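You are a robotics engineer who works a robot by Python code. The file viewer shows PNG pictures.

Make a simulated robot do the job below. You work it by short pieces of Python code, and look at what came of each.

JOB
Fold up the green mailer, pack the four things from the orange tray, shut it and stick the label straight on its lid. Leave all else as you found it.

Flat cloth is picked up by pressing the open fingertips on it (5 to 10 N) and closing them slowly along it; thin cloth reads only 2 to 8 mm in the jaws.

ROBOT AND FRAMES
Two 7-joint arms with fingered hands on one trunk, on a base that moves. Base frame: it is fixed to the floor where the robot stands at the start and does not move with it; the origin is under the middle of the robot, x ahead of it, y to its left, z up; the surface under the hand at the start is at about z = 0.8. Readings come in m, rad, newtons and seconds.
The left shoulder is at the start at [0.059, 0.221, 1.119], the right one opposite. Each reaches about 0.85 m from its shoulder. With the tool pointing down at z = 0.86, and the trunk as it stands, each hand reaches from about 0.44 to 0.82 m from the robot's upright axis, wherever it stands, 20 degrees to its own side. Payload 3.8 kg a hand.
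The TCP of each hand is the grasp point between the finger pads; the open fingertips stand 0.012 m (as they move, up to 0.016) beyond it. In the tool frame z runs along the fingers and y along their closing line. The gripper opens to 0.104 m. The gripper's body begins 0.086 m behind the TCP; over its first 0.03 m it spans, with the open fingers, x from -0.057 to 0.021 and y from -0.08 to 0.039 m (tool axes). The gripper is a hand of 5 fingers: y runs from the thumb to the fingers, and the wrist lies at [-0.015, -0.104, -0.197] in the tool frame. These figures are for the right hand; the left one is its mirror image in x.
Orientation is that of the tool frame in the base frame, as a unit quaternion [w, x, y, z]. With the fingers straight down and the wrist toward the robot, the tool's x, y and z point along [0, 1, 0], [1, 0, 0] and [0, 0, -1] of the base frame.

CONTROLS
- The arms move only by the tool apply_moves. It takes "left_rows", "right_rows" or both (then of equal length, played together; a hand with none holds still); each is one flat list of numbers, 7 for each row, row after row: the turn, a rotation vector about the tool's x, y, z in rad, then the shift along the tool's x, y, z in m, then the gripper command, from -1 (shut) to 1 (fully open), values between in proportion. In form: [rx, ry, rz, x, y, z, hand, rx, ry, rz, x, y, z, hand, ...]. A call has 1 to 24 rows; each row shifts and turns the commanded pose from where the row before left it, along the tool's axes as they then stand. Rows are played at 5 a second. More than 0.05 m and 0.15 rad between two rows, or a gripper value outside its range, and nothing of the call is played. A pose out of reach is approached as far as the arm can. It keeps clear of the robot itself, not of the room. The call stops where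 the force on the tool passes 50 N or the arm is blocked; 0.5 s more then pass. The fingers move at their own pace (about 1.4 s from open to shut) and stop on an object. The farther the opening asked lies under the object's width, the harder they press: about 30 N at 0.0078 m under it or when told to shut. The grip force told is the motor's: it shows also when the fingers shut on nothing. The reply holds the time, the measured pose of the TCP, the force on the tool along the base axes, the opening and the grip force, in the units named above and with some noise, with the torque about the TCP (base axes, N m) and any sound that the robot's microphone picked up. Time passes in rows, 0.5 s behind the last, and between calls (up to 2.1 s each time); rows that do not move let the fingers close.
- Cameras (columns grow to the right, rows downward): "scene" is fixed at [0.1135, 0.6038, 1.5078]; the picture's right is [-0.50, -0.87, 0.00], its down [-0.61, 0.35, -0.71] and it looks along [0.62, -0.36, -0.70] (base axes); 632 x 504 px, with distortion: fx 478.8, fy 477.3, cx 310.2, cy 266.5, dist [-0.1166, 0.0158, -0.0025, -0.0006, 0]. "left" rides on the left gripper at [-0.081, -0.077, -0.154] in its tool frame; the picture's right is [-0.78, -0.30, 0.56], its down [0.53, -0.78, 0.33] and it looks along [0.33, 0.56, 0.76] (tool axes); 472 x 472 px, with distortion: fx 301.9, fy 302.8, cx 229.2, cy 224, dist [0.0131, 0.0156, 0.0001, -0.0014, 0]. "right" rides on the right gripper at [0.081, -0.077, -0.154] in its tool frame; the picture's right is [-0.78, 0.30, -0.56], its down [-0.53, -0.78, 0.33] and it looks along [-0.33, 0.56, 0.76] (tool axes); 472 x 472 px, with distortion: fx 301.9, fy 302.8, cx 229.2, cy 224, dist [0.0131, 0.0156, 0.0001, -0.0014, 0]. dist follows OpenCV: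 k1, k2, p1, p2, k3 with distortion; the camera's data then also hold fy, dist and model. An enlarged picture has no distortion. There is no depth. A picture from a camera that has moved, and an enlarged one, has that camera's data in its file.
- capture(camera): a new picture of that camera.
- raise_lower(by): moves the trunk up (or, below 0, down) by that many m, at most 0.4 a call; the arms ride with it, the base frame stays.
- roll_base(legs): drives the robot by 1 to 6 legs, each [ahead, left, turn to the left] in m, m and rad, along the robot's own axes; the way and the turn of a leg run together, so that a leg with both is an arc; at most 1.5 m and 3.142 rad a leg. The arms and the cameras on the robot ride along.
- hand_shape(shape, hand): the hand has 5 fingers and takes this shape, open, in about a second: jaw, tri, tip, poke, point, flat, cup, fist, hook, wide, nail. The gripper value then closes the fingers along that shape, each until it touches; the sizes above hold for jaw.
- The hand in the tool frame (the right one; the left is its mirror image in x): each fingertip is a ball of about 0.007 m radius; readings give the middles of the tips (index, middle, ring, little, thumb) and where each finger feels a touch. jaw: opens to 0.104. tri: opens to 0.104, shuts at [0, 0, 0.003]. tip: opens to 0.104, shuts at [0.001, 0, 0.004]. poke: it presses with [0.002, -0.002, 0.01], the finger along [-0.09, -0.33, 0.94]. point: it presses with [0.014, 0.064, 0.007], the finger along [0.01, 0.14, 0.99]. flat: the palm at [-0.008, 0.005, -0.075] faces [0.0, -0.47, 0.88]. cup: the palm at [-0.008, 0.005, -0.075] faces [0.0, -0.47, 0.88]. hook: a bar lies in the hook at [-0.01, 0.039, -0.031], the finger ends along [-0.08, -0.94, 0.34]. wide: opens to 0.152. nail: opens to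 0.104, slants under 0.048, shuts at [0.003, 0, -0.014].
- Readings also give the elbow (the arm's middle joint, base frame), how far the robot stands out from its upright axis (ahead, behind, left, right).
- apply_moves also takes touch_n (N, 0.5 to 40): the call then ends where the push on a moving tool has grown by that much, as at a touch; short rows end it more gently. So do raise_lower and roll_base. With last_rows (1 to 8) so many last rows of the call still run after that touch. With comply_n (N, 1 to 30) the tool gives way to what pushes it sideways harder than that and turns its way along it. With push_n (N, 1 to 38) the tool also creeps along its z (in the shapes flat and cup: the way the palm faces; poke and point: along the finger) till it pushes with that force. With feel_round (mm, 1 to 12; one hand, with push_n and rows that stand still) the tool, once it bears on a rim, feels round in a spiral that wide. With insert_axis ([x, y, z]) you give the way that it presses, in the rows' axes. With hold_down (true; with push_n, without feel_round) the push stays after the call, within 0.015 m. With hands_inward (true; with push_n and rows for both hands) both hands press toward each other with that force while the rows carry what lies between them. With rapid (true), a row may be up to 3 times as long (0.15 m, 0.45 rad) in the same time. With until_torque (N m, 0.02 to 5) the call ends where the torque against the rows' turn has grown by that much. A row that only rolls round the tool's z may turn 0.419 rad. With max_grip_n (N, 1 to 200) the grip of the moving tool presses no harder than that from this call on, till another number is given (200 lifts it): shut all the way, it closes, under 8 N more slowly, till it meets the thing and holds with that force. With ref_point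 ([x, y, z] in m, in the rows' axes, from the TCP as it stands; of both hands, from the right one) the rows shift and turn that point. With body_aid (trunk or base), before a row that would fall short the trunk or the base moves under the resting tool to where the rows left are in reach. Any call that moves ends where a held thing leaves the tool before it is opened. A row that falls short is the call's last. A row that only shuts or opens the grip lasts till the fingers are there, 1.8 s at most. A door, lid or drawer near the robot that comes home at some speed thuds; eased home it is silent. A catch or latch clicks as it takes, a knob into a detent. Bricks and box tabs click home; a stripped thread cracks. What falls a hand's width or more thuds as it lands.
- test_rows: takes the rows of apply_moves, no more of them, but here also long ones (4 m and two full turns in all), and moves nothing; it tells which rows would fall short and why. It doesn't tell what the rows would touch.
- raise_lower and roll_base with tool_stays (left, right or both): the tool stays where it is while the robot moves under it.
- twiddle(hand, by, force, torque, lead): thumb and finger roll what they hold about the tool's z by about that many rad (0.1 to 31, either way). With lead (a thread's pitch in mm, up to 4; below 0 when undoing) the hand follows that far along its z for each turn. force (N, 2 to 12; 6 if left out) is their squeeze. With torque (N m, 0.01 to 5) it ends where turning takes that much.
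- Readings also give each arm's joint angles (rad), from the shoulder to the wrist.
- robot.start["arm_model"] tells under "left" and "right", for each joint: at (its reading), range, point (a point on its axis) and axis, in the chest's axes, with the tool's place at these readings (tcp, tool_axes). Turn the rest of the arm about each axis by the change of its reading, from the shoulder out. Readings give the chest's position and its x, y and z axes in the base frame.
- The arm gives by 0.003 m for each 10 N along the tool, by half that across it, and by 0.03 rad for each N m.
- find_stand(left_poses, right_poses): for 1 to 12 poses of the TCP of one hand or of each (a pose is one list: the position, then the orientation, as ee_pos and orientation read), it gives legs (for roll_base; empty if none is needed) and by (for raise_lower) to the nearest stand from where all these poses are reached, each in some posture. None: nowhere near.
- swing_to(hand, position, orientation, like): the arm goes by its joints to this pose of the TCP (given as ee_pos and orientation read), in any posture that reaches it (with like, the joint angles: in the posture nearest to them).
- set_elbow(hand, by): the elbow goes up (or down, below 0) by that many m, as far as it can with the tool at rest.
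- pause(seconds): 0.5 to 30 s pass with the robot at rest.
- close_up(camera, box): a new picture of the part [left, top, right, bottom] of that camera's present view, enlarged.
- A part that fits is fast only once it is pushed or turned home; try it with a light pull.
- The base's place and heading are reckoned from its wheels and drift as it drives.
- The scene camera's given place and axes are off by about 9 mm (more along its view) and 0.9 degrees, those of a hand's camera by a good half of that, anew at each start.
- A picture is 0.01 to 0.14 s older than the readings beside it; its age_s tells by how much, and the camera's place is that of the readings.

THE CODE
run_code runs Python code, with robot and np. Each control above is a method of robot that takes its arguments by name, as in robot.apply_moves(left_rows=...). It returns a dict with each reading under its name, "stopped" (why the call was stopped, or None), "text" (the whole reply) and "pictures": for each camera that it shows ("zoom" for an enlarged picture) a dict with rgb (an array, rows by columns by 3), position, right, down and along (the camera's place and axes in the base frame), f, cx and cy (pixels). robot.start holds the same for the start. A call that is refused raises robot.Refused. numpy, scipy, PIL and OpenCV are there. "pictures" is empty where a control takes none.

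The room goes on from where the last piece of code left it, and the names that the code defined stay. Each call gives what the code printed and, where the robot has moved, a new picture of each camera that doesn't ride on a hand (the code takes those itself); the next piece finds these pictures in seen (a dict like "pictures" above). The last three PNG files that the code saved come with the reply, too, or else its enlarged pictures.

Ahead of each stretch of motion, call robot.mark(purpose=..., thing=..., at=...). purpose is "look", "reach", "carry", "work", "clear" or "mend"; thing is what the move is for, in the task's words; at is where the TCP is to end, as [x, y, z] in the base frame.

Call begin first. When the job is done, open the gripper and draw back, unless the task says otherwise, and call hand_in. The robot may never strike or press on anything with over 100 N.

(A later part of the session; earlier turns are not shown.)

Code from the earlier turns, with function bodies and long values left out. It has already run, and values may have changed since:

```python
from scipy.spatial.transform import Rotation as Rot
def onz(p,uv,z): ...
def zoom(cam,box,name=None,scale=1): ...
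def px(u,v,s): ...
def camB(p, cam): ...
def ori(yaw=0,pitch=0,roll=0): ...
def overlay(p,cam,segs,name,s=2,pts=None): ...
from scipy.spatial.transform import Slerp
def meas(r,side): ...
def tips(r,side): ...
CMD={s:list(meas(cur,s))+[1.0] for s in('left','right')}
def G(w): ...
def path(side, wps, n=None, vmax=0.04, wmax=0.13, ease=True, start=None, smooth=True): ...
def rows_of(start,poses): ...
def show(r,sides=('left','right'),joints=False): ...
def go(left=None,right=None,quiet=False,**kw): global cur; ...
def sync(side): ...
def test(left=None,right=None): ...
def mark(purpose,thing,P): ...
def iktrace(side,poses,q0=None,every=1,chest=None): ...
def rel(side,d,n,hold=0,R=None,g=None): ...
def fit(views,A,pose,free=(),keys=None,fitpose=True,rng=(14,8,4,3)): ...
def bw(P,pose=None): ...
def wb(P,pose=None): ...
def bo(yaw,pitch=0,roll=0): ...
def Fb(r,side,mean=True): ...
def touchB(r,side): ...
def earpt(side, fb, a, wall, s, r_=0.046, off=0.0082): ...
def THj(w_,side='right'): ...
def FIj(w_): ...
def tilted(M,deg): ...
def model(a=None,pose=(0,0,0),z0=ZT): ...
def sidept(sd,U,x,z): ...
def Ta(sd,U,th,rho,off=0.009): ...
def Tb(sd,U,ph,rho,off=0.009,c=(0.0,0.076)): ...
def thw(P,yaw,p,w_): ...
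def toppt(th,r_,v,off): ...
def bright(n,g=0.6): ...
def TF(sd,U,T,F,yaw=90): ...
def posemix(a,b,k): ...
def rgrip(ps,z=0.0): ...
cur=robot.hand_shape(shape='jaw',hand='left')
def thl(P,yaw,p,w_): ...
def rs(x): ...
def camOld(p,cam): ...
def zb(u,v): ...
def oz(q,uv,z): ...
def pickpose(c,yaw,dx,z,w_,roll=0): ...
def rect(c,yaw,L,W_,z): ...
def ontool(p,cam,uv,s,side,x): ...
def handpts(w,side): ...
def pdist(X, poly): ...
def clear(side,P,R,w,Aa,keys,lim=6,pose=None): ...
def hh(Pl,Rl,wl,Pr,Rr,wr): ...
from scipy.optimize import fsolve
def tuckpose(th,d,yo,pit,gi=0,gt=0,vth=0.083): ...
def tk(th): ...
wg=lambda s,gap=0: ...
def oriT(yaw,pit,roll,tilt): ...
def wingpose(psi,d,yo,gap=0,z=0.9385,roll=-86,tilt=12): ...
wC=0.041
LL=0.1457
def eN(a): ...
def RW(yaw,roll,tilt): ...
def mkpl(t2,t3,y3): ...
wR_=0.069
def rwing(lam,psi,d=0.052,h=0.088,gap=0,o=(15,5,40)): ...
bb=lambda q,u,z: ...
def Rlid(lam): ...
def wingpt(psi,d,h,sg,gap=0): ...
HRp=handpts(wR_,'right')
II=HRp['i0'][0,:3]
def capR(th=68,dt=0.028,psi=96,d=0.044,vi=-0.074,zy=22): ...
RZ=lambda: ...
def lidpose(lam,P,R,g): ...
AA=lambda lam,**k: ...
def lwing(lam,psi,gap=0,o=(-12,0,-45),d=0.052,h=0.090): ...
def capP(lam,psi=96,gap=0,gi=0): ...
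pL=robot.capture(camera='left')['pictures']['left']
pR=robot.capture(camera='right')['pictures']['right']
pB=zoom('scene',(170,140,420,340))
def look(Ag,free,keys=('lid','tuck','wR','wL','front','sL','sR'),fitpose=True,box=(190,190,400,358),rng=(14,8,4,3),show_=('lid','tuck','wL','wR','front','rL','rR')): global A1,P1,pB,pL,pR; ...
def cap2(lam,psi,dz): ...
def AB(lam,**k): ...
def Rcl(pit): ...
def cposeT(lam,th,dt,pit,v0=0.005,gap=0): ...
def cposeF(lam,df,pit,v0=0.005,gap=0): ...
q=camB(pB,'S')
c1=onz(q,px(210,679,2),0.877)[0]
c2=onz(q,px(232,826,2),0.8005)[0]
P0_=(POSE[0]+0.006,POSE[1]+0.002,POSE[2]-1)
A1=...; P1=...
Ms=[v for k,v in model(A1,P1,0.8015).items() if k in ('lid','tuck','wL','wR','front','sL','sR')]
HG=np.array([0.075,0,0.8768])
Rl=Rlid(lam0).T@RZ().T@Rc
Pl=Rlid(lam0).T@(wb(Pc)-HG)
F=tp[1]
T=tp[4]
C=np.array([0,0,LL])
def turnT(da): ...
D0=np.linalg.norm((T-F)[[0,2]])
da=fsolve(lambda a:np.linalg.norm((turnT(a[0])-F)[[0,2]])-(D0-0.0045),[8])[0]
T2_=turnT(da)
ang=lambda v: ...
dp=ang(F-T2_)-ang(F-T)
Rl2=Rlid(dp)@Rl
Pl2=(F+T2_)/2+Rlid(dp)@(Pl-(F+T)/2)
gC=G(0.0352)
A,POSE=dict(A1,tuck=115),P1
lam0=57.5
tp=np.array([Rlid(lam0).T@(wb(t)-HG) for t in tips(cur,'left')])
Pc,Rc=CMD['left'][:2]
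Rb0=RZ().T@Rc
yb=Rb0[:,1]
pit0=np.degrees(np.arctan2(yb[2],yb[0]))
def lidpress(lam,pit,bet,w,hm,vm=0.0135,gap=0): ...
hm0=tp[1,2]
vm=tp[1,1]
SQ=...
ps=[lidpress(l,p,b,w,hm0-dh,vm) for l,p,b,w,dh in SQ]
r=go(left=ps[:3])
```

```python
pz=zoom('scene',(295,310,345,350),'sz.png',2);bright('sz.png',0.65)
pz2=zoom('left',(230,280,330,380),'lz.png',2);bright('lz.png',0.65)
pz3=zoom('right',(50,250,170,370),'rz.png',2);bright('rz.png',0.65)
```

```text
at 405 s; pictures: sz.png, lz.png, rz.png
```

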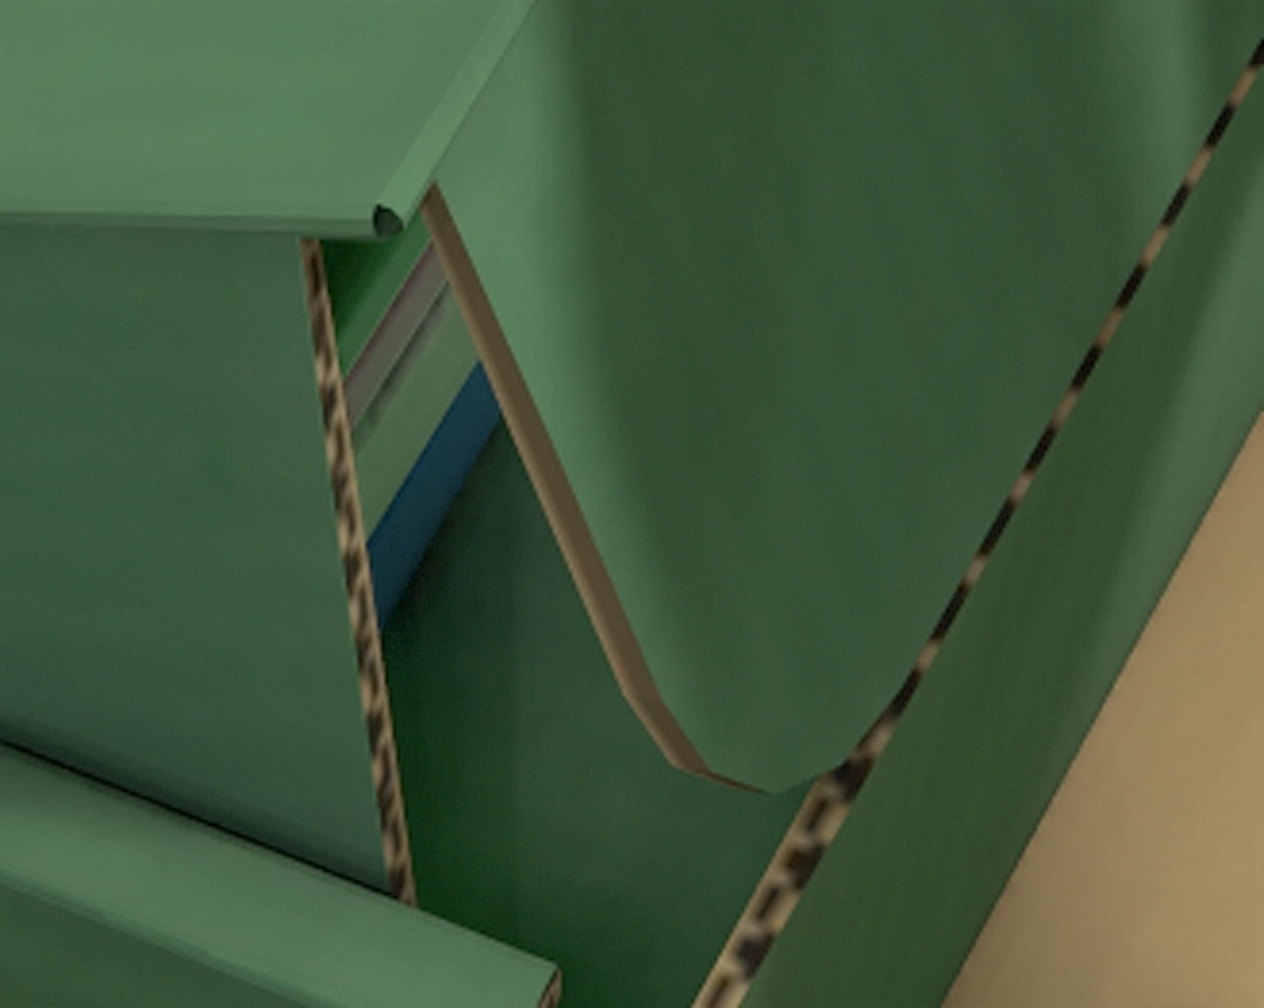

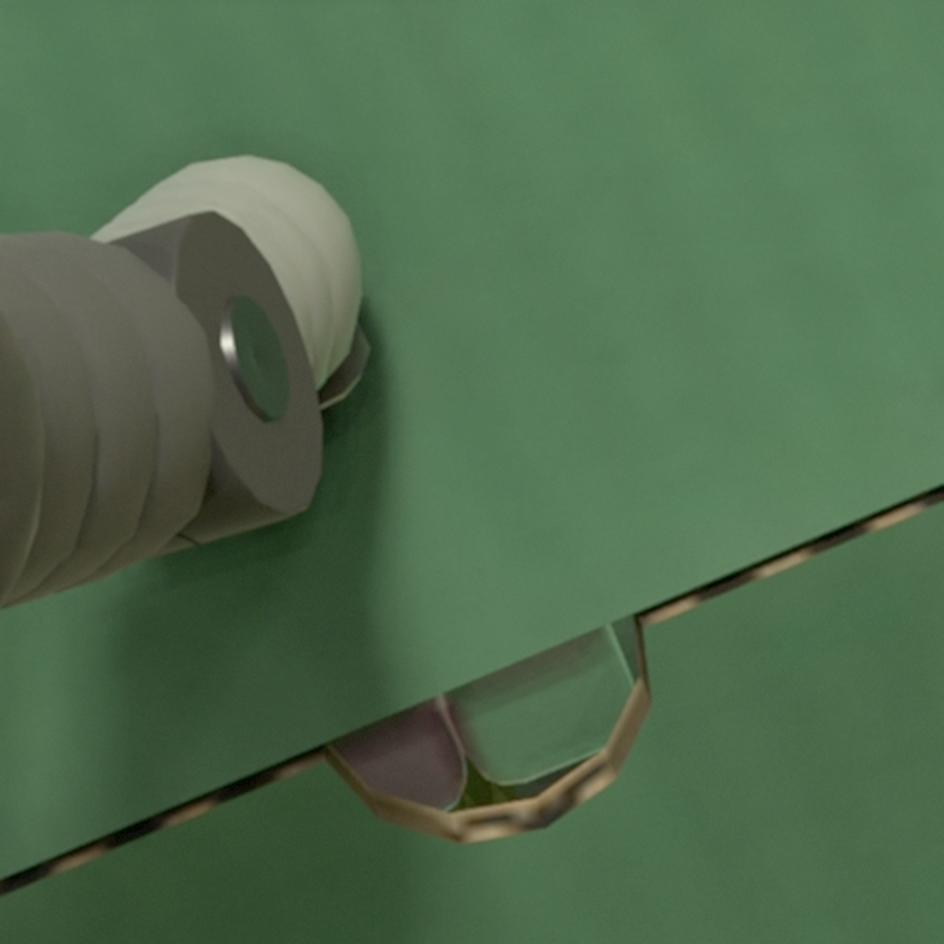

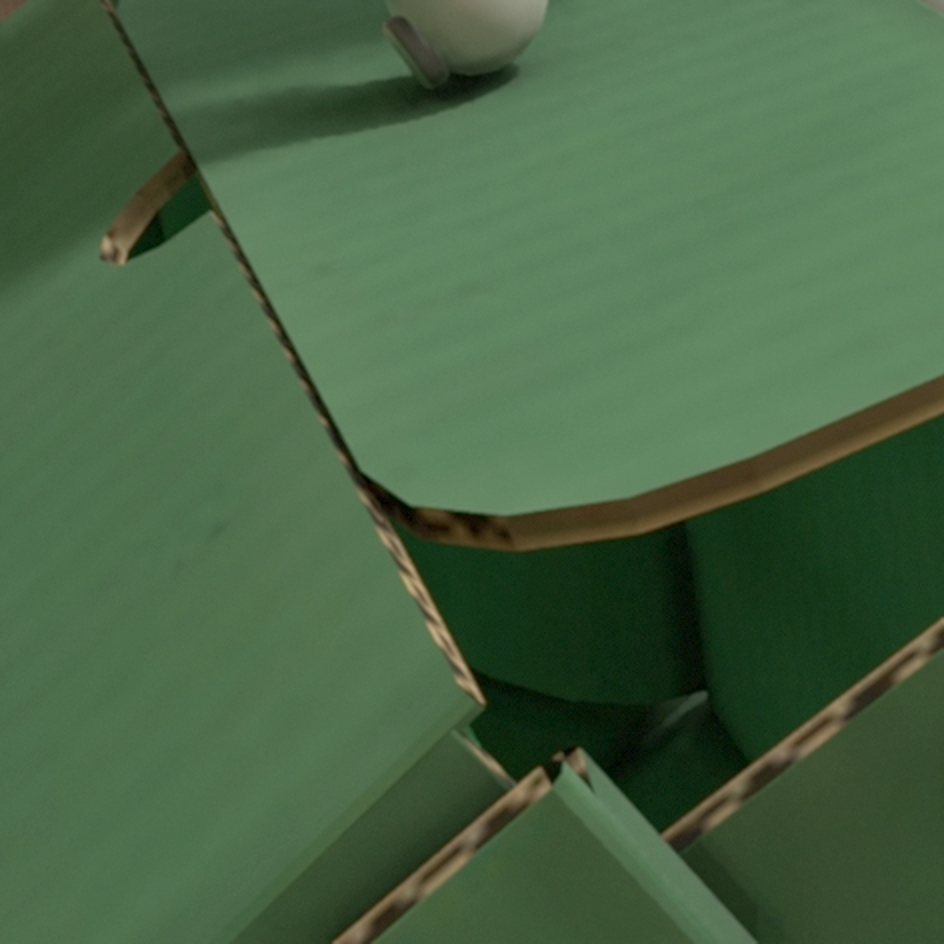

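```python
A1,P1=fit([(pB,'S'),(pL,'L'),(pR,'R')],dict(A,lid=63,tuck=95,front=85,back=89),(0.003,-0.014,16.8),free=('lid','tuck','front','back'),keys=['lid','front','sL','sR','tuck','wL'],rng=(10,6,4,3))
Ms=[v for k,v in model(A1,P1,0.8015).items() if k in ('lid','tuck','front','sL','sR','back')]
overlay(pL,'L',Ms,'l.png',2,pts=tips(cur,'left'));overlay(pR,'R',Ms,'r.png',2,pts=tips(cur,'right'));overlay(pB,'S',Ms,'b.png',2)
q=camB(pB,'S');print([np.round(wb(onz(q,px(*u,2),z)[0],P1)*1000,1) for u,z in [((191,624),0.877),((216,772),0.8005),((538,166),0.877),((213,603),0.878)]])
```

```text
pose [  4.2 -13.4] 18.11 {'lid': np.float64(62.2), 'tuck': np.float64(96.3), 'front': np.float64(86.1), 'back': np.float64(91.1)} n [109, 25, 19] med 0.05
[array([ 75.5, 115.7, 877. ]), array([ 76.1, 115.4, 800.5]), array([  75.1, -116.9,  877. ]), array([ 73.3, 106.5, 878. ])]
at 405 s; pictures: l.png, r.png, b.png
```

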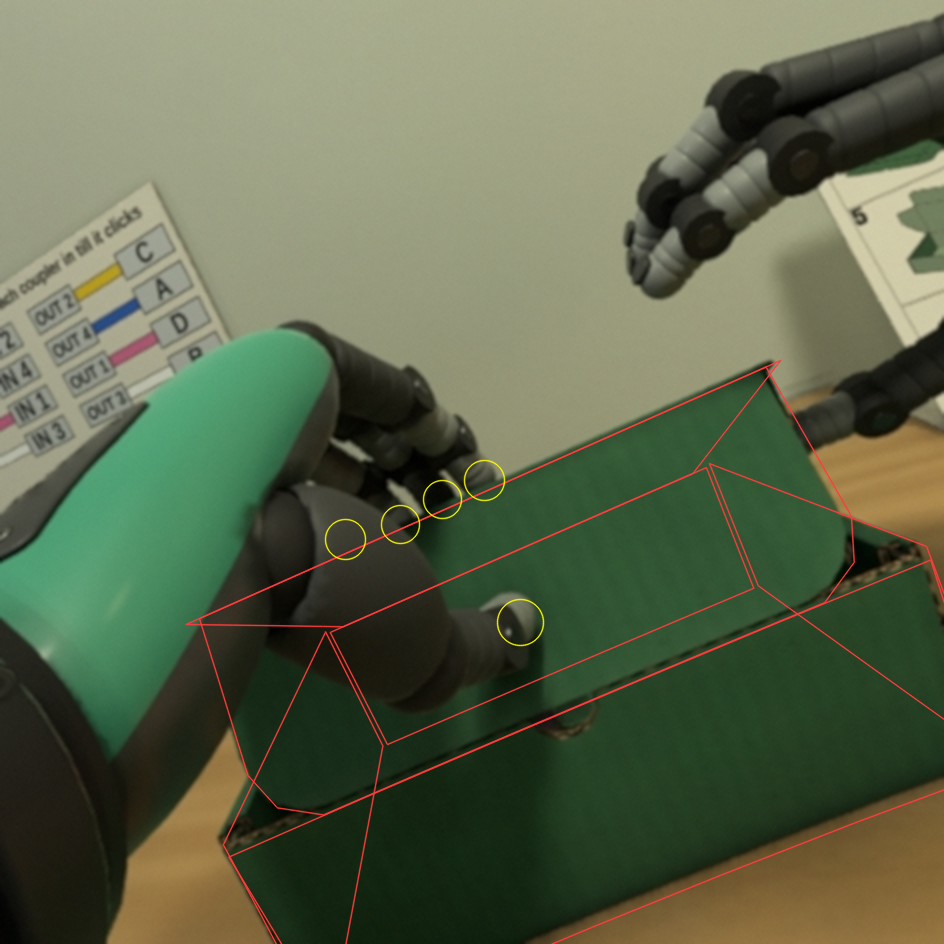

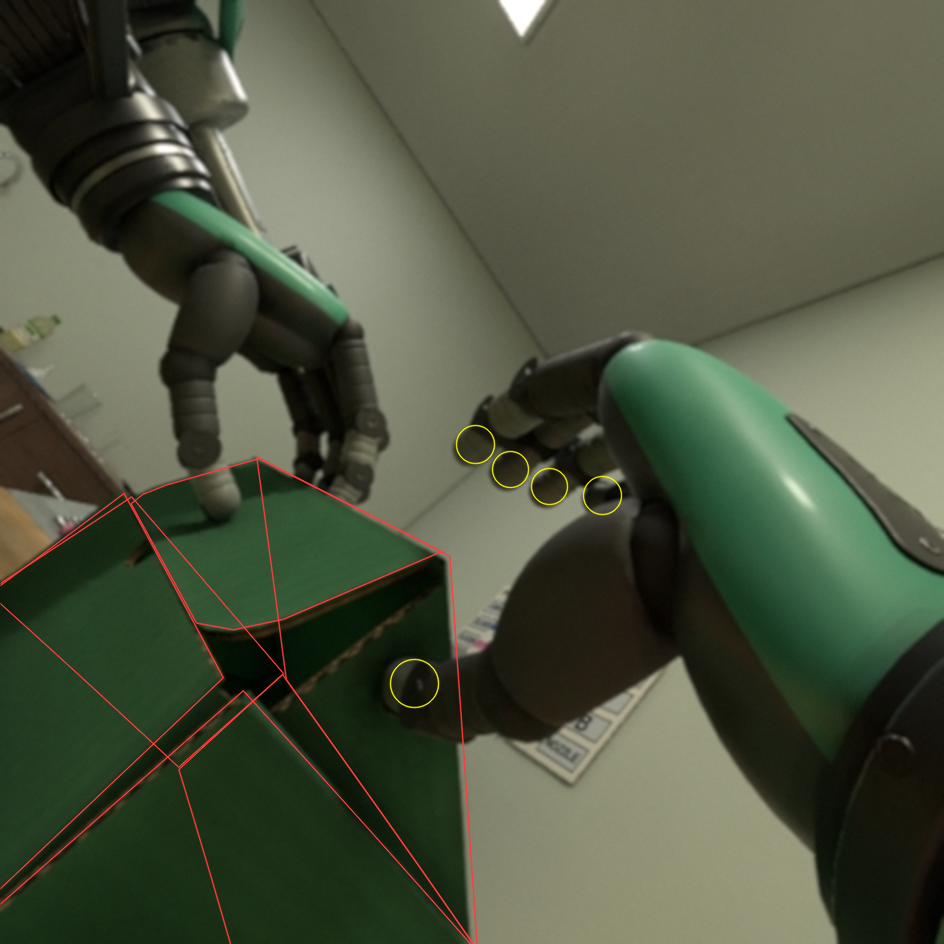

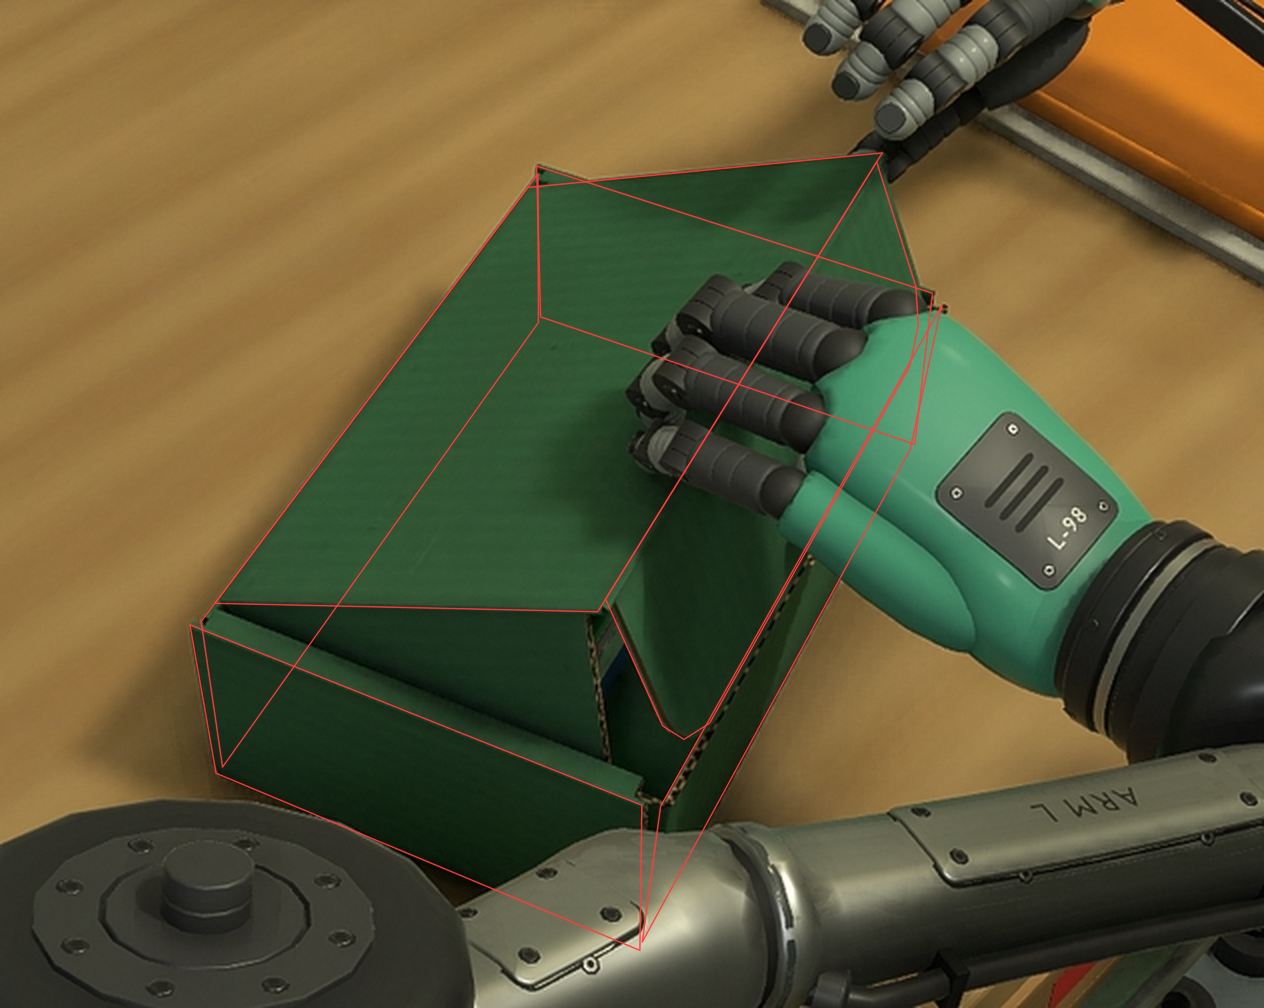

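```python
A,POSE=A1,P1
Mx=model(A,(0,0,0),0.8015);HG=np.array([Mx['lid'][0][0],0,0.8768])
def mind(P,R,keys,pre_,Aa):
    M=model(Aa,POSE,0.8015);best=9
    for k,v in HRp.items():
        if k[0] in pre_:
            X=P+v[:,:3]@R.T
            for kk in keys: best=min(best,(pdist(X,M[kk])-v[:,3]-0.0013).min())
    return best
def blockpose(x,gap=0):
    R=bo(90+x[1],7,-20);I=bw([x[0]+gap,0.004,0.863]);return [I-R@II,R,G(wR_)]
xs=fsolve(lambda x:[mind(*blockpose([x[0]/1000,x[1]])[:2],['back','lid'],k,A)*1000 for k in('i','t')],[90,2.]);xb=[xs[0]/1000,xs[1]];print(xs)
B=blockpose(xb);B0=blockpose(xb,0.005)
print(clear('right',B[0],B[1],wR_,dict(A,lid=56),['lid','back','wR','sR'],12))
sync('right');Pc,Rc=CMD['right'][:2]
Rq=Slerp([0,1],Rot.from_matrix([Rc,B[1]]))([0.08,0.45,0.92]).as_matrix()
pr=path('right',[(bw([-0.02,-0.125,0.953]),Rq[0],None),(bw([0.05,-0.095,0.95]),Rq[1],None),(B0[0]+RZ()@[0.004,-0.008,0.04],Rq[2],None),B0],vmax=0.035)
Pl_,Rl_=meas(cur,'left')
for b_ in pr: print(np.round(wb(b_[0])*1000),clear('right',b_[0],b_[1],wR_,A,['lid','back','wR','sR','tuck'],8)[:2],hh(Pl_,Rl_,0.035,b_[0],b_[1],wR_))
iktrace('right',pr,every=3);test(right=pr+[B])
```

```text
[89.80478148 -3.32995525]
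[(-0.0, 'i1.1', 'back'), (-0.0, 'i1.1', 'lid'), (0.0, 't1.1', 'back'), (0.0, 't1.1', 'lid'), (0.8, 'i0.6', 'back'), (0.8, 'i0.6', 'lid'), (1.8, 't0.6', 'back'), (1.9, 't0.6', 'lid'), (5.1, 'c0.0', 'lid'), (6.2, 'c0.0', 'wR'), (9.1, 'i2.0', 'lid'), (9.7, 't2.0', 'lid'), (10.4, 't1.2', 'wR')]
[ -42. -111.  950.] [] (0.077, 'i1', 'i0')
[ -22. -124.  953.] [] (0.09, 'i0', 'i0')
[  -0. -125.  953.] [] (0.093, 'i0', 'i0')
[  22. -115.  952.] [] (0.091, 'i0', 'i0')
[  41. -101.  951.] [] (0.092, 'i0', 'i0')
[ 57. -90. 949.] [] (0.097, 'i0', 'i0')
[ 73. -77. 942.] [] (0.101, 'm0', 'i1')
[ 87. -65. 932.] [] (0.103, 'm0', 'i1')
[ 98. -53. 918.] [] (0.104, 'm0', 'i2')
[103. -45. 902.] [] (0.1, 'm0', 'i2')
[101. -40. 878.] [] (0.094, 'm1', 'p10')
[ 98. -38. 864.] [(4.3, 't1.2', 'back'), (4.3, 't1.2', 'lid')] (0.091, 'm0', 'p10')
0 [-0.001 -0.132  0.95 ] [ 94.  70. -23.] e0.000 [ 0.8   0.36 -0.13  1.09  2.25 -1.77 -1.79] elb [-0.29 -0.32  0.91] wr [ 0.04 -0.35  0.93] d0.561
3 [ 0.061 -0.116  0.952] [ 97.  53. -23.] e0.000 [ 1.07  0.39 -0.33  0.89  2.1  -1.69 -1.83] elb [-0.24 -0.32  0.97] wr [ 0.09 -0.33  0.99] d0.585
6 [ 0.097 -0.064  0.942] [101.  32. -22.] e0.000 [ 1.23  0.35 -0.57  0.92  1.89 -1.5  -1.72] elb [-0.22 -0.31  1.  ] wr [ 0.11 -0.26  1.05] d0.583
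9 [ 0.116 -0.025  0.902] [104.  12. -21.] e0.000 [ 1.34  0.3  -0.85  0.93  1.7  -1.34 -1.58] elb [-0.2  -0.29  1.02] wr [ 0.11 -0.17  1.07] d0.581
11 [ 0.11  -0.019  0.864] [105.   7. -20.] e0.000 [ 1.3   0.31 -0.92  0.98  1.64 -1.27 -1.55] elb [-0.21 -0.29  1.01] wr [ 0.1  -0.15  1.04] d0.576
every row is in reach
right fingertips at the last pose, as now bent (base frame): [[0.687, 0.388, 0.863], [0.701, 0.396, 0.869], [0.713, 0.405, 0.878], [0.722, 0.408, 0.895], [0.738, 0.321, 0.856]]
at 405 s; pictures: scene
```

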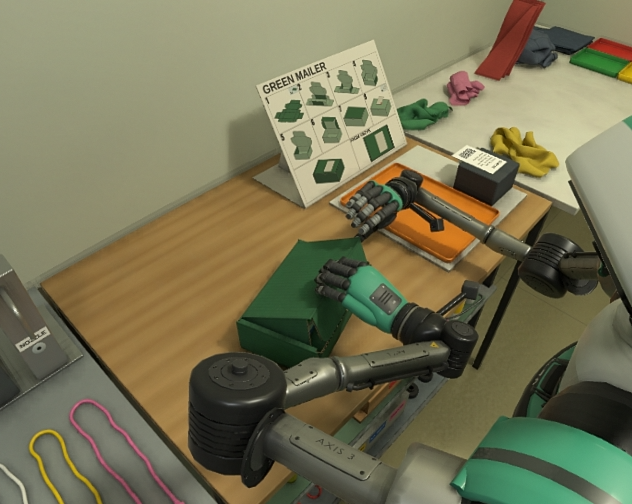

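```python
def blockpose(x,gap=0):
    R=bo(90+x[1],16,-21);I=bw([x[0]+gap,0.004,0.868]);return [I-R@II,R,G(wR_)]
xs=fsolve(lambda x:[mind(*blockpose([x[0]/1000,x[1]])[:2],['back','lid'],k,A)*1000 for k in('i','t')],[88,-3.]);xb=[xs[0]/1000,xs[1]];print(xs)
B=blockpose(xb);B0=blockpose(xb,0.004)
print(clear('right',B[0],B[1],wR_,dict(A,lid=56),['lid','back','wR','sR'],14))
Rq=Slerp([0,1],Rot.from_matrix([Rc,B[1]]))([0.1,0.55,0.97]).as_matrix()
pr=path('right',[(bw([-0.02,-0.125,0.953]),Rq[0],None),(bw([0.05,-0.095,0.95]),Rq[1],None),(B0[0]+RZ()@[0.004,-0.008,0.04],Rq[2],None),B0],vmax=0.035)
print([clear('right',b_[0],b_[1],wR_,A,['lid','back','wR','sR','tuck'],8)[:1] for b_ in pr])
iktrace('right',pr,every=3)
t_=robot.test_rows(right_rows=rows_of(CMD['right'],pr))['text'];print(t_[:200])
if t_.startswith('every'):
    mark('mend','back wall of the mailer, to stop it sliding',B[0])
    r=go(right=pr)
    r=go(right=rel('right',RZ()@[-0.008,0,0],3),touch_n=1.5)
    print(touchB(r,'right'),Fb(r,'left'),Fb(r,'right'),np.round(wb(meas(r,'right')[0])*1000,1),np.round(wb(B[0])*1000,1))
    pB=zoom('scene',(210,190,420,368),'b.png',2)
```

```text
[87.78779723 -1.9932329 ]
[(0.0, 'i0.6', 'back'), (0.0, 'i0.6', 'lid'), (0.0, 'i1.0', 'back'), (0.0, 'i1.0', 'lid'), (-0.0, 't1.3', 'back'), (-0.0, 't1.3', 'lid'), (4.5, 't2.0', 'lid'), (5.4, 't2.0', 'back'), (6.7, 't0.6', 'back'), (6.8, 't1.4', 'wR'), (8.4, 't2.0', 'wR'), (9.2, 't0.6', 'lid'), (11.2, 'i2.0', 'lid'), (11.7, 't3.0', 'lid')]
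[[], [], [], [], [], [], [], [], [], [], [(3.4, 't1.4', 'back')]]
0 [-0.001 -0.131  0.95 ] [ 94.  70. -23.] e0.000 [ 0.8   0.37 -0.13  1.09  2.25 -1.77 -1.79] elb [-0.29 -0.32  0.91] wr [ 0.04 -0.35  0.93] d0.561
3 [ 0.059 -0.118  0.952] [ 98.  52. -23.] e0.000 [ 1.08  0.4  -0.35  0.88  2.11 -1.7  -1.83] elb [-0.24 -0.32  0.97] wr [ 0.09 -0.34  0.99] d0.586
6 [ 0.101 -0.058  0.938] [103.  31. -23.] e0.000 [ 1.27  0.33 -0.61  0.84  1.89 -1.52 -1.77] elb [-0.21 -0.3   1.01] wr [ 0.11 -0.25  1.05] d0.590
9 [ 0.113 -0.019  0.877] [106.  17. -21.] e0.000 [ 1.3   0.25 -0.79  0.81  1.74 -1.37 -1.74] elb [-0.2  -0.27  1.01] wr [ 0.11 -0.18  1.03] d0.593
10 [ 0.11  -0.018  0.863] [106.  16. -21.] e0.000 [ 1.28  0.25 -0.8   0.82  1.74 -1.35 -1.74] elb [-0.21 -0.27  1.01] wr [ 0.11 -0.18  1.02] d0.592
every row is in reach
right fingertips at the last pose, as now bent (base frame): [[0.689, 0.389, 0.868], [0.703, 0.398, 0.874], [0.715, 0.406, 0.884], [0.724, 0.408, 0.9], [0.744, 0.329, 0.85]]
t 408.4 stopped: stopped in row 11 (left hand): the held thing left the tool; the commanded pose is now the measured one
right P [111.1 -17.6 865.1] ypr [106.   16.1 -21.5] dP [1.6 0.6 2. ] F [ 0.  -0.3  0.4] w 0.0684 gf 0.1 
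  | left_touch: [[-0.0049, 0.0198, 0.0051], [0.0109, 0.0216, 0.005], [0.0275, 0.0218, 0.0019], -, [0.0045, -0.0275, 0.0105]]
  | right joints allow a turn about the tool's z of: [4.189, -0.349]
  | stopped in row 11 (left hand): the held thing left the tool; the commanded pose is now the measured one
t 409.5 stopped: None
right P [103.  -19.9 864.7] ypr [105.9  16.1 -21.5] dP [1.1 0.8 1.6] F [-0.5 -0.   0.4] w 0.0684 gf 0.1 
  | left_touch: [[-0.0067, 0.0192, 0.0062], [0.012, 0.0197, 0.0054], [0.0282, 0.0203, 0.0021], -, [0.0067, -0.0283, 0.0119]]
  | right joints allow a turn about the tool's z of: [4.363, -0.524]
None [ 1.33 -0.19  8.1 ] [-0.52  0.12  0.4 ] [ 92.  -36.8 864.7] [ 94.7 -37.3 863.1]
at 410 s; pictures: scene, b.png
```

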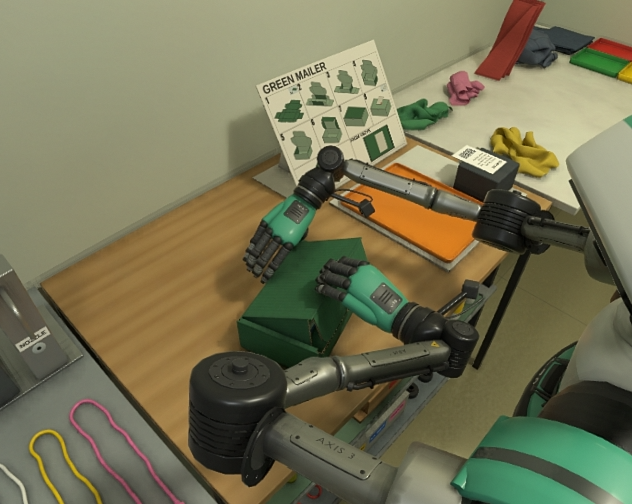

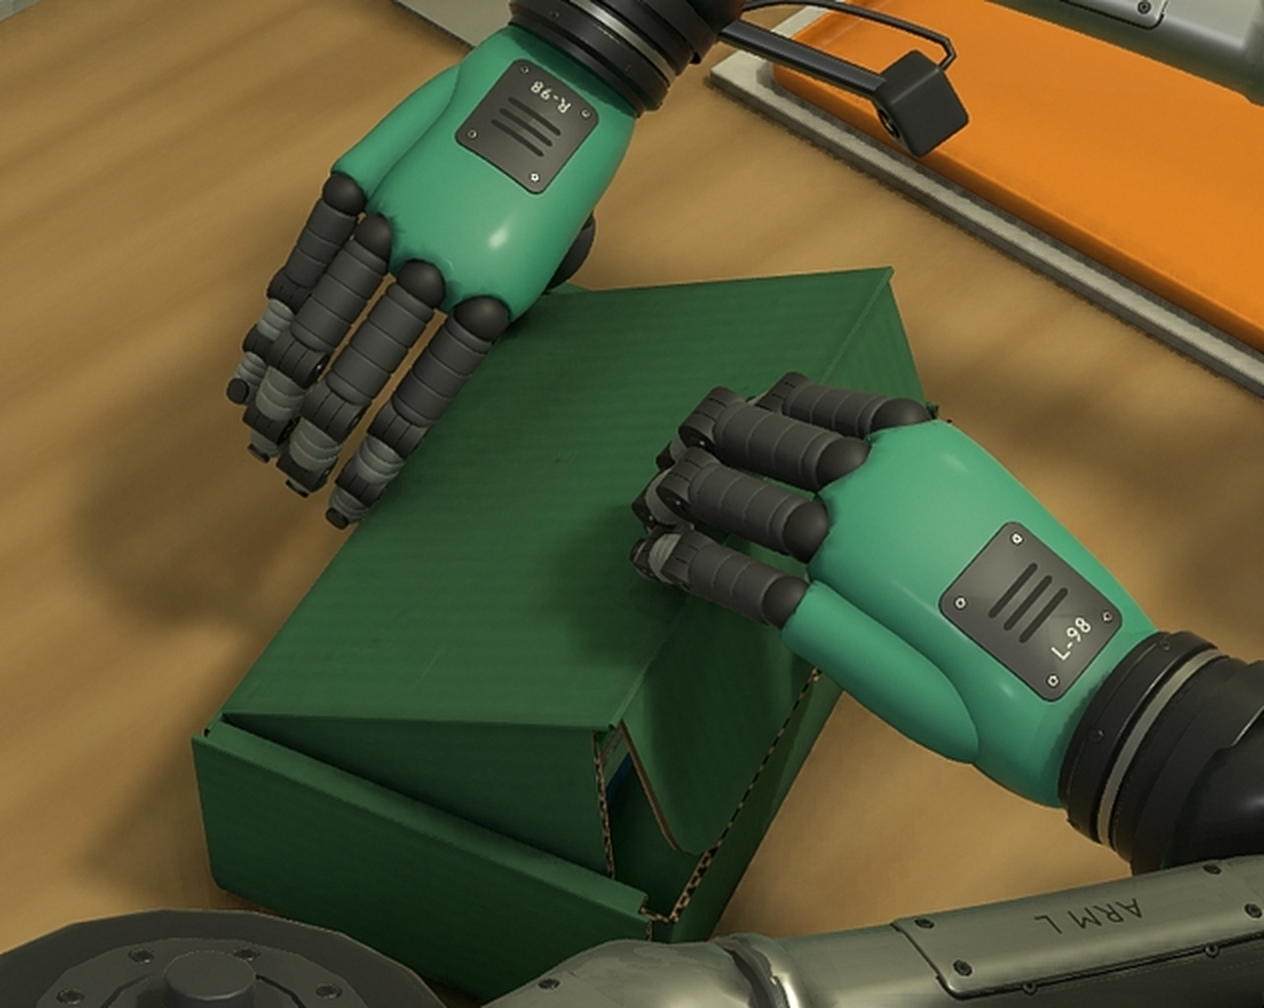

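```python
sync('right')
r=go(right=rel('right',RZ()@[-0.006,0,0],3),touch_n=1.5)
sync('right')
print(touchB(r,'right'),Fb(r,'left'),Fb(r,'right'),np.round(wb(meas(r,'right')[0])*1000,1))
show(r,['left']);print(cur['left_fingertips'])
look(A,('lid','tuck','front','back'),keys=['lid','front','sL','sR','tuck','wL'],box=(210,190,420,368),show_=('lid','tuck','front','sL'),rng=(8,4,3))
print(np.round([wb(t,P1)*1000 for t in tips(cur,'left')],1))
```

```text
t 410.6 stopped: stopped in row 3 (right hand): the force on the tool changed by as much as was asked; the commanded pose now lies on the row's line, as far along as the tool got
right P [102.2 -20.  865.4] ypr [106.1  16.2 -21.6] dP [4.8 1.7 0.7] F [-0.2  0.1 -0.6] w 0.0658 gf 0.0 
  | left_touch: [[-0.0066, 0.017, 0.0047], [0.011, 0.0184, 0.0047], [0.0285, 0.0191, 0.0009], -, [0.0065, -0.0296, 0.0125]]
  | right joints allow a turn about the tool's z of: [4.363, -0.524]
  | stopped in row 3 (right hand): the force on the tool changed by as much as was asked; the commanded pose now lies on the row's line, as far along as the tool got
None [ 0.83 -0.21  4.  ] [-0.16  0.11 -0.6 ] [ 91.1 -36.7 865.4]
t 410.6 stopped: stopped in row 3 (right hand): the force on the tool changed by as much as was asked; the commanded pose now lies on the row's line, as far along as the tool got
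left P [-61.  -30.3 928.4] ypr [  2.5  49.8 -12.3] dP [-0.5 -0.7  6.5] F [0.9 0.1 4. ] w 0.0352 gf 0.1 
  | left_touch: [[-0.0066, 0.017, 0.0047], [0.011, 0.0184, 0.0047], [0.0285, 0.0191, 0.0009], -, [0.0065, -0.0296, 0.0125]]
  | right joints allow a turn about the tool's z of: [4.363, -0.524]
  | stopped in row 3 (right hand): the force on the tool changed by as much as was asked; the commanded pose now lies on the row's line, as far along as the tool got
[[-0.0064, 0.0234, 0.0037], [0.0104, 0.0244, 0.0036], [0.0275, 0.0238, 0.0001], [0.0431, 0.0262, -0.0116], [0.0001, -0.0265, 0.0025]]
pose [  4.8 -14.7] 18.71 {'lid': np.float64(63.4), 'tuck': np.float64(89.7), 'front': np.float64(83.1), 'back': np.float64(91.3)} n [80, 48, 52] med 0.79
[[-50.9  -1.6 944.9]
 [-45.7  14.2 942.1]
 [-43.9  31.4 940.2]
 [-46.2  50.1 946.1]
 [-83.1   6.1 907. ]]
at 411 s; pictures: scene, l.png, r.png, b.png
```

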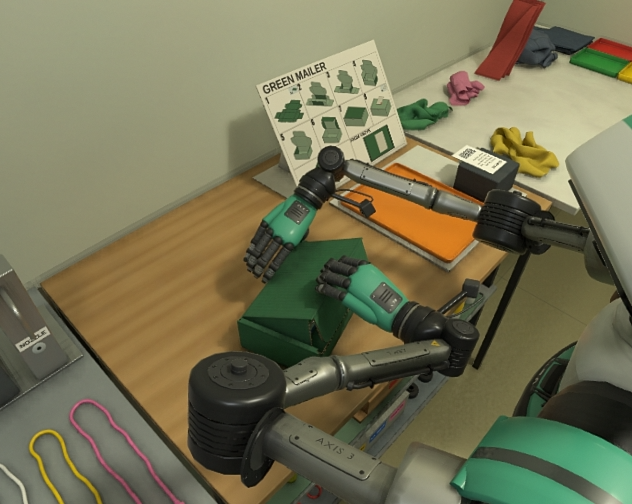

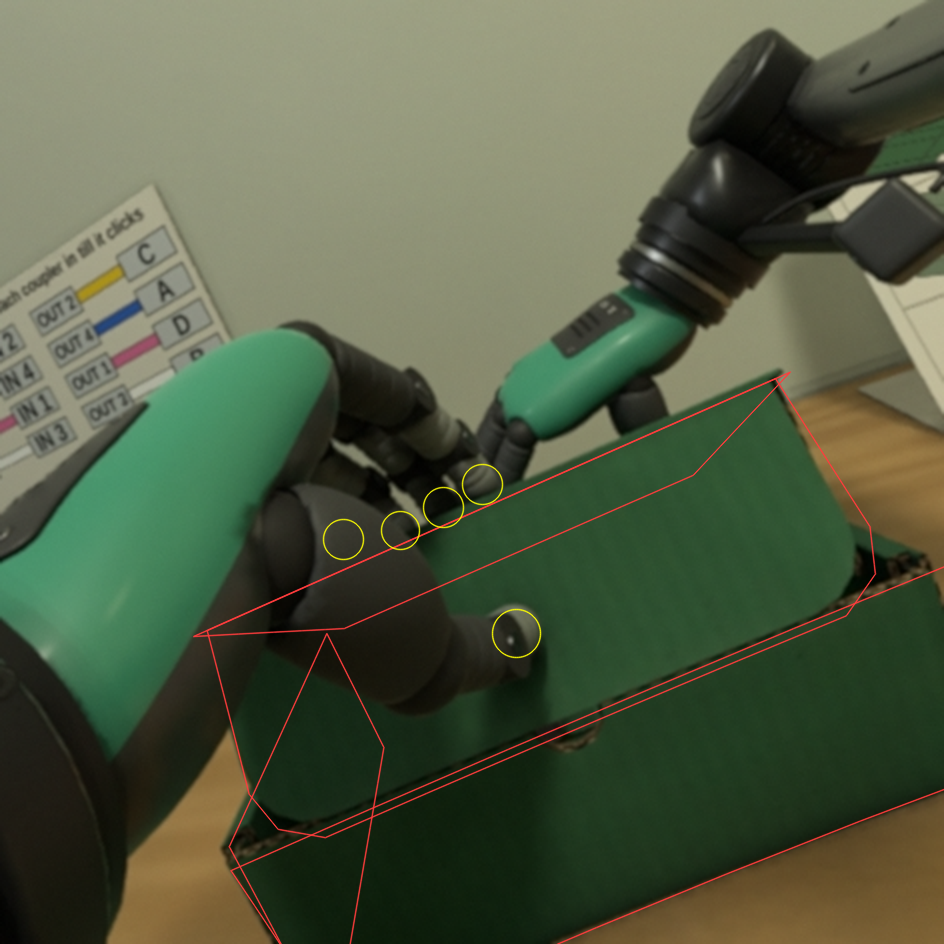

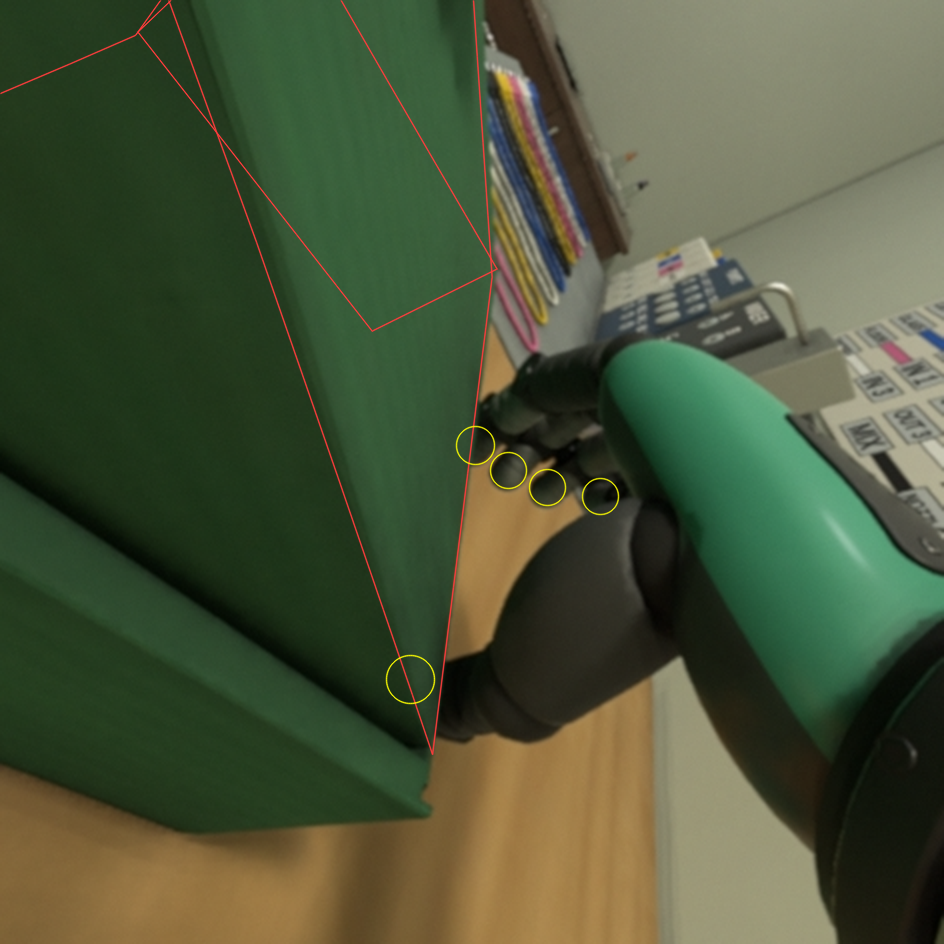

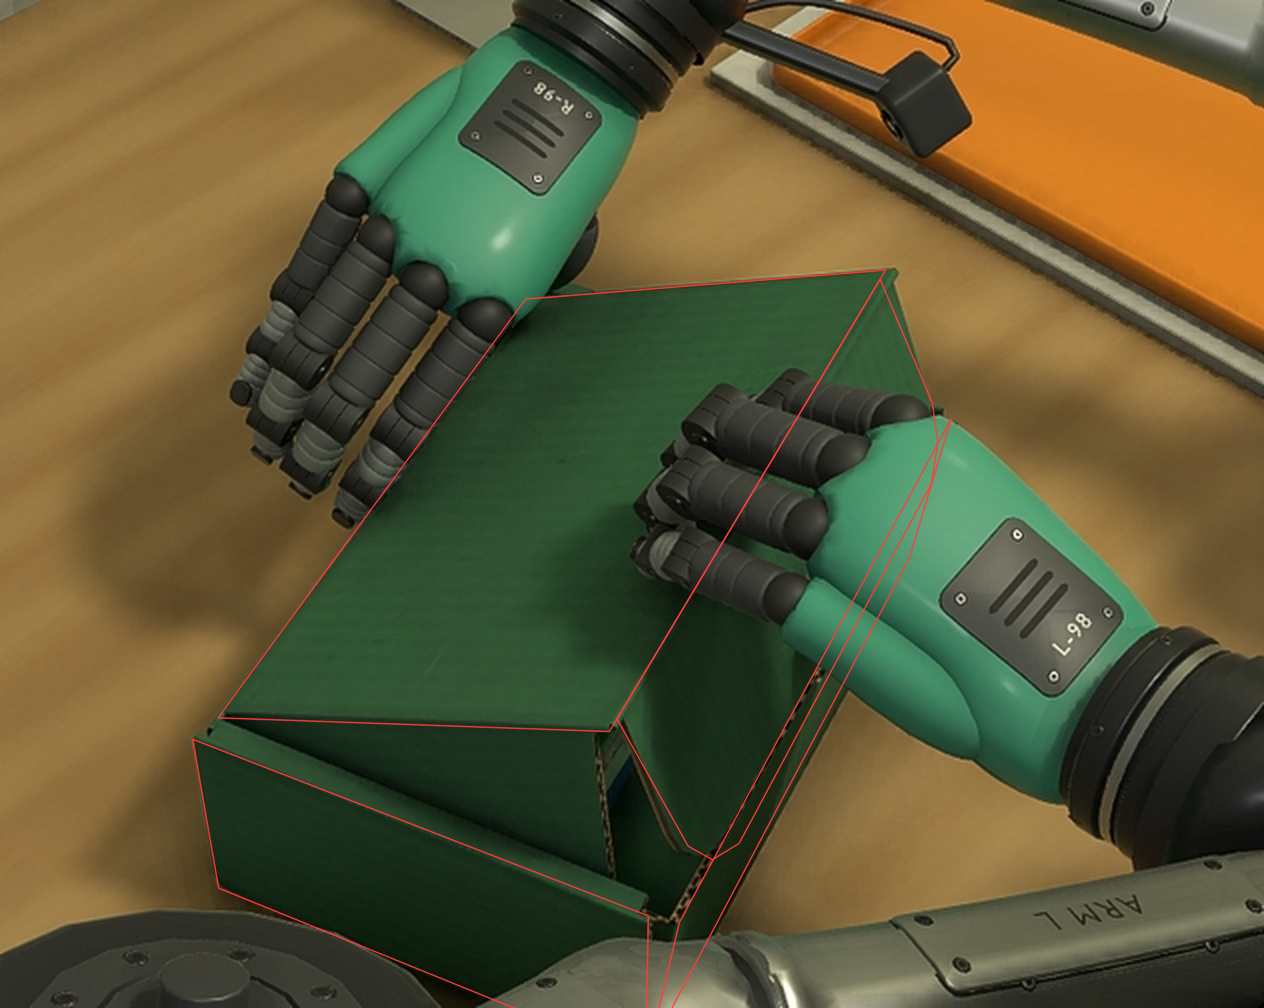

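```python
POSE=(0.0046,-0.0142,18.4);HG=np.array([0.075,0,0.8768]);A=dict(A1,back=90)
sync('left');CMD['left'][0]=CMD['left'][0]-np.array([0,0,0.001])
V0=0.0055
SQ=[(61.5,93,0.043,47),(59.5,99,0.0425,44.5),(58,106,0.042,42),(58,111,0.0418,41)]
ps=[cposeT(l,t,d,p,V0,gap=0.0008) for l,t,d,p in SQ]
for (l,t,d,p),a_ in zip(SQ,ps): print(np.round(RZ().T@(a_[0]-CMD['left'][0])*1000,1),clear('left',a_[0],a_[1],wC,dict(A,lid=l,tuck=t),['lid'],3))
mark('mend','tuck flap of the mailer',ps[-1][0])
r=go(left=ps)
print(touchB(r,'left'),touchB(r,'right'),Fb(r,'left'),Fb(r,'right'));print(cur['left_fingertips'])
look(dict(A,lid=58,tuck=110,front=86),('lid','tuck','front','back'),keys=['lid','front','sL','sR','tuck','wL'],box=(210,190,420,368),show_=('lid','tuck','front','sL'),rng=(12,8,4,3))
```

```text
[4.6 1.1 6.9] [(1.0, 'm0.0', 'lid'), (1.5, 'r0.0', 'lid'), (2.5, 'i0.0', 'lid')]
[10.7  1.1  9.2] [(0.8, 'm0.0', 'lid'), (1.3, 'r0.0', 'lid'), (2.4, 'i0.0', 'lid')]
[17.4  1.1  9.9] [(0.9, 'm0.0', 'lid'), (1.4, 'r0.0', 'lid'), (2.6, 'i0.0', 'lid')]
[21.1  1.1  8.1] [(1.1, 'm0.0', 'lid'), (1.6, 'r0.0', 'lid'), (2.9, 'i0.0', 'lid')]
t 411.9 stopped: None
left P [-41.9 -22.6 936.4] ypr [  4.8  42.7 -15. ] dP [-0.7  0.1  0.9] F [-3.5 -1.   0.8] w 0.0416 gf 0.1 
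  | left_touch: [-, -, -, -, [0.0041, -0.029, 0.0099]]
  | right_touch: [[0.0118, 0.0444, -0.004], -, -, -, [0.0093, -0.0472, -0.0295]]
  | left joints allow a turn about the tool's z of: [4.189, -0.349]
[None, None, None, None, [-61.7, 7.2, 909.3]] [[75.9, 5.5, 876.6], None, None, None, [74.6, -89.6, 876.7]] [-3.69  0.15  0.8 ] [ 2.39 -0.95 -0.2 ]
[[-0.006, 0.0279, 0.0038], [0.0113, 0.027, 0.0047], [0.0268, 0.028, 0.0003], [0.043, 0.0299, -0.0112], [-0.0006, -0.0293, 0.0026]]
pose [  5.2 -13.3] 17.19 {'lid': np.float64(57.5), 'tuck': np.float64(103.8), 'front': np.float64(86.1), 'back': np.float64(91.0)} n [104, 67, 62] med 0.51
at 412 s; pictures: scene, l.png, r.png, b.png
```

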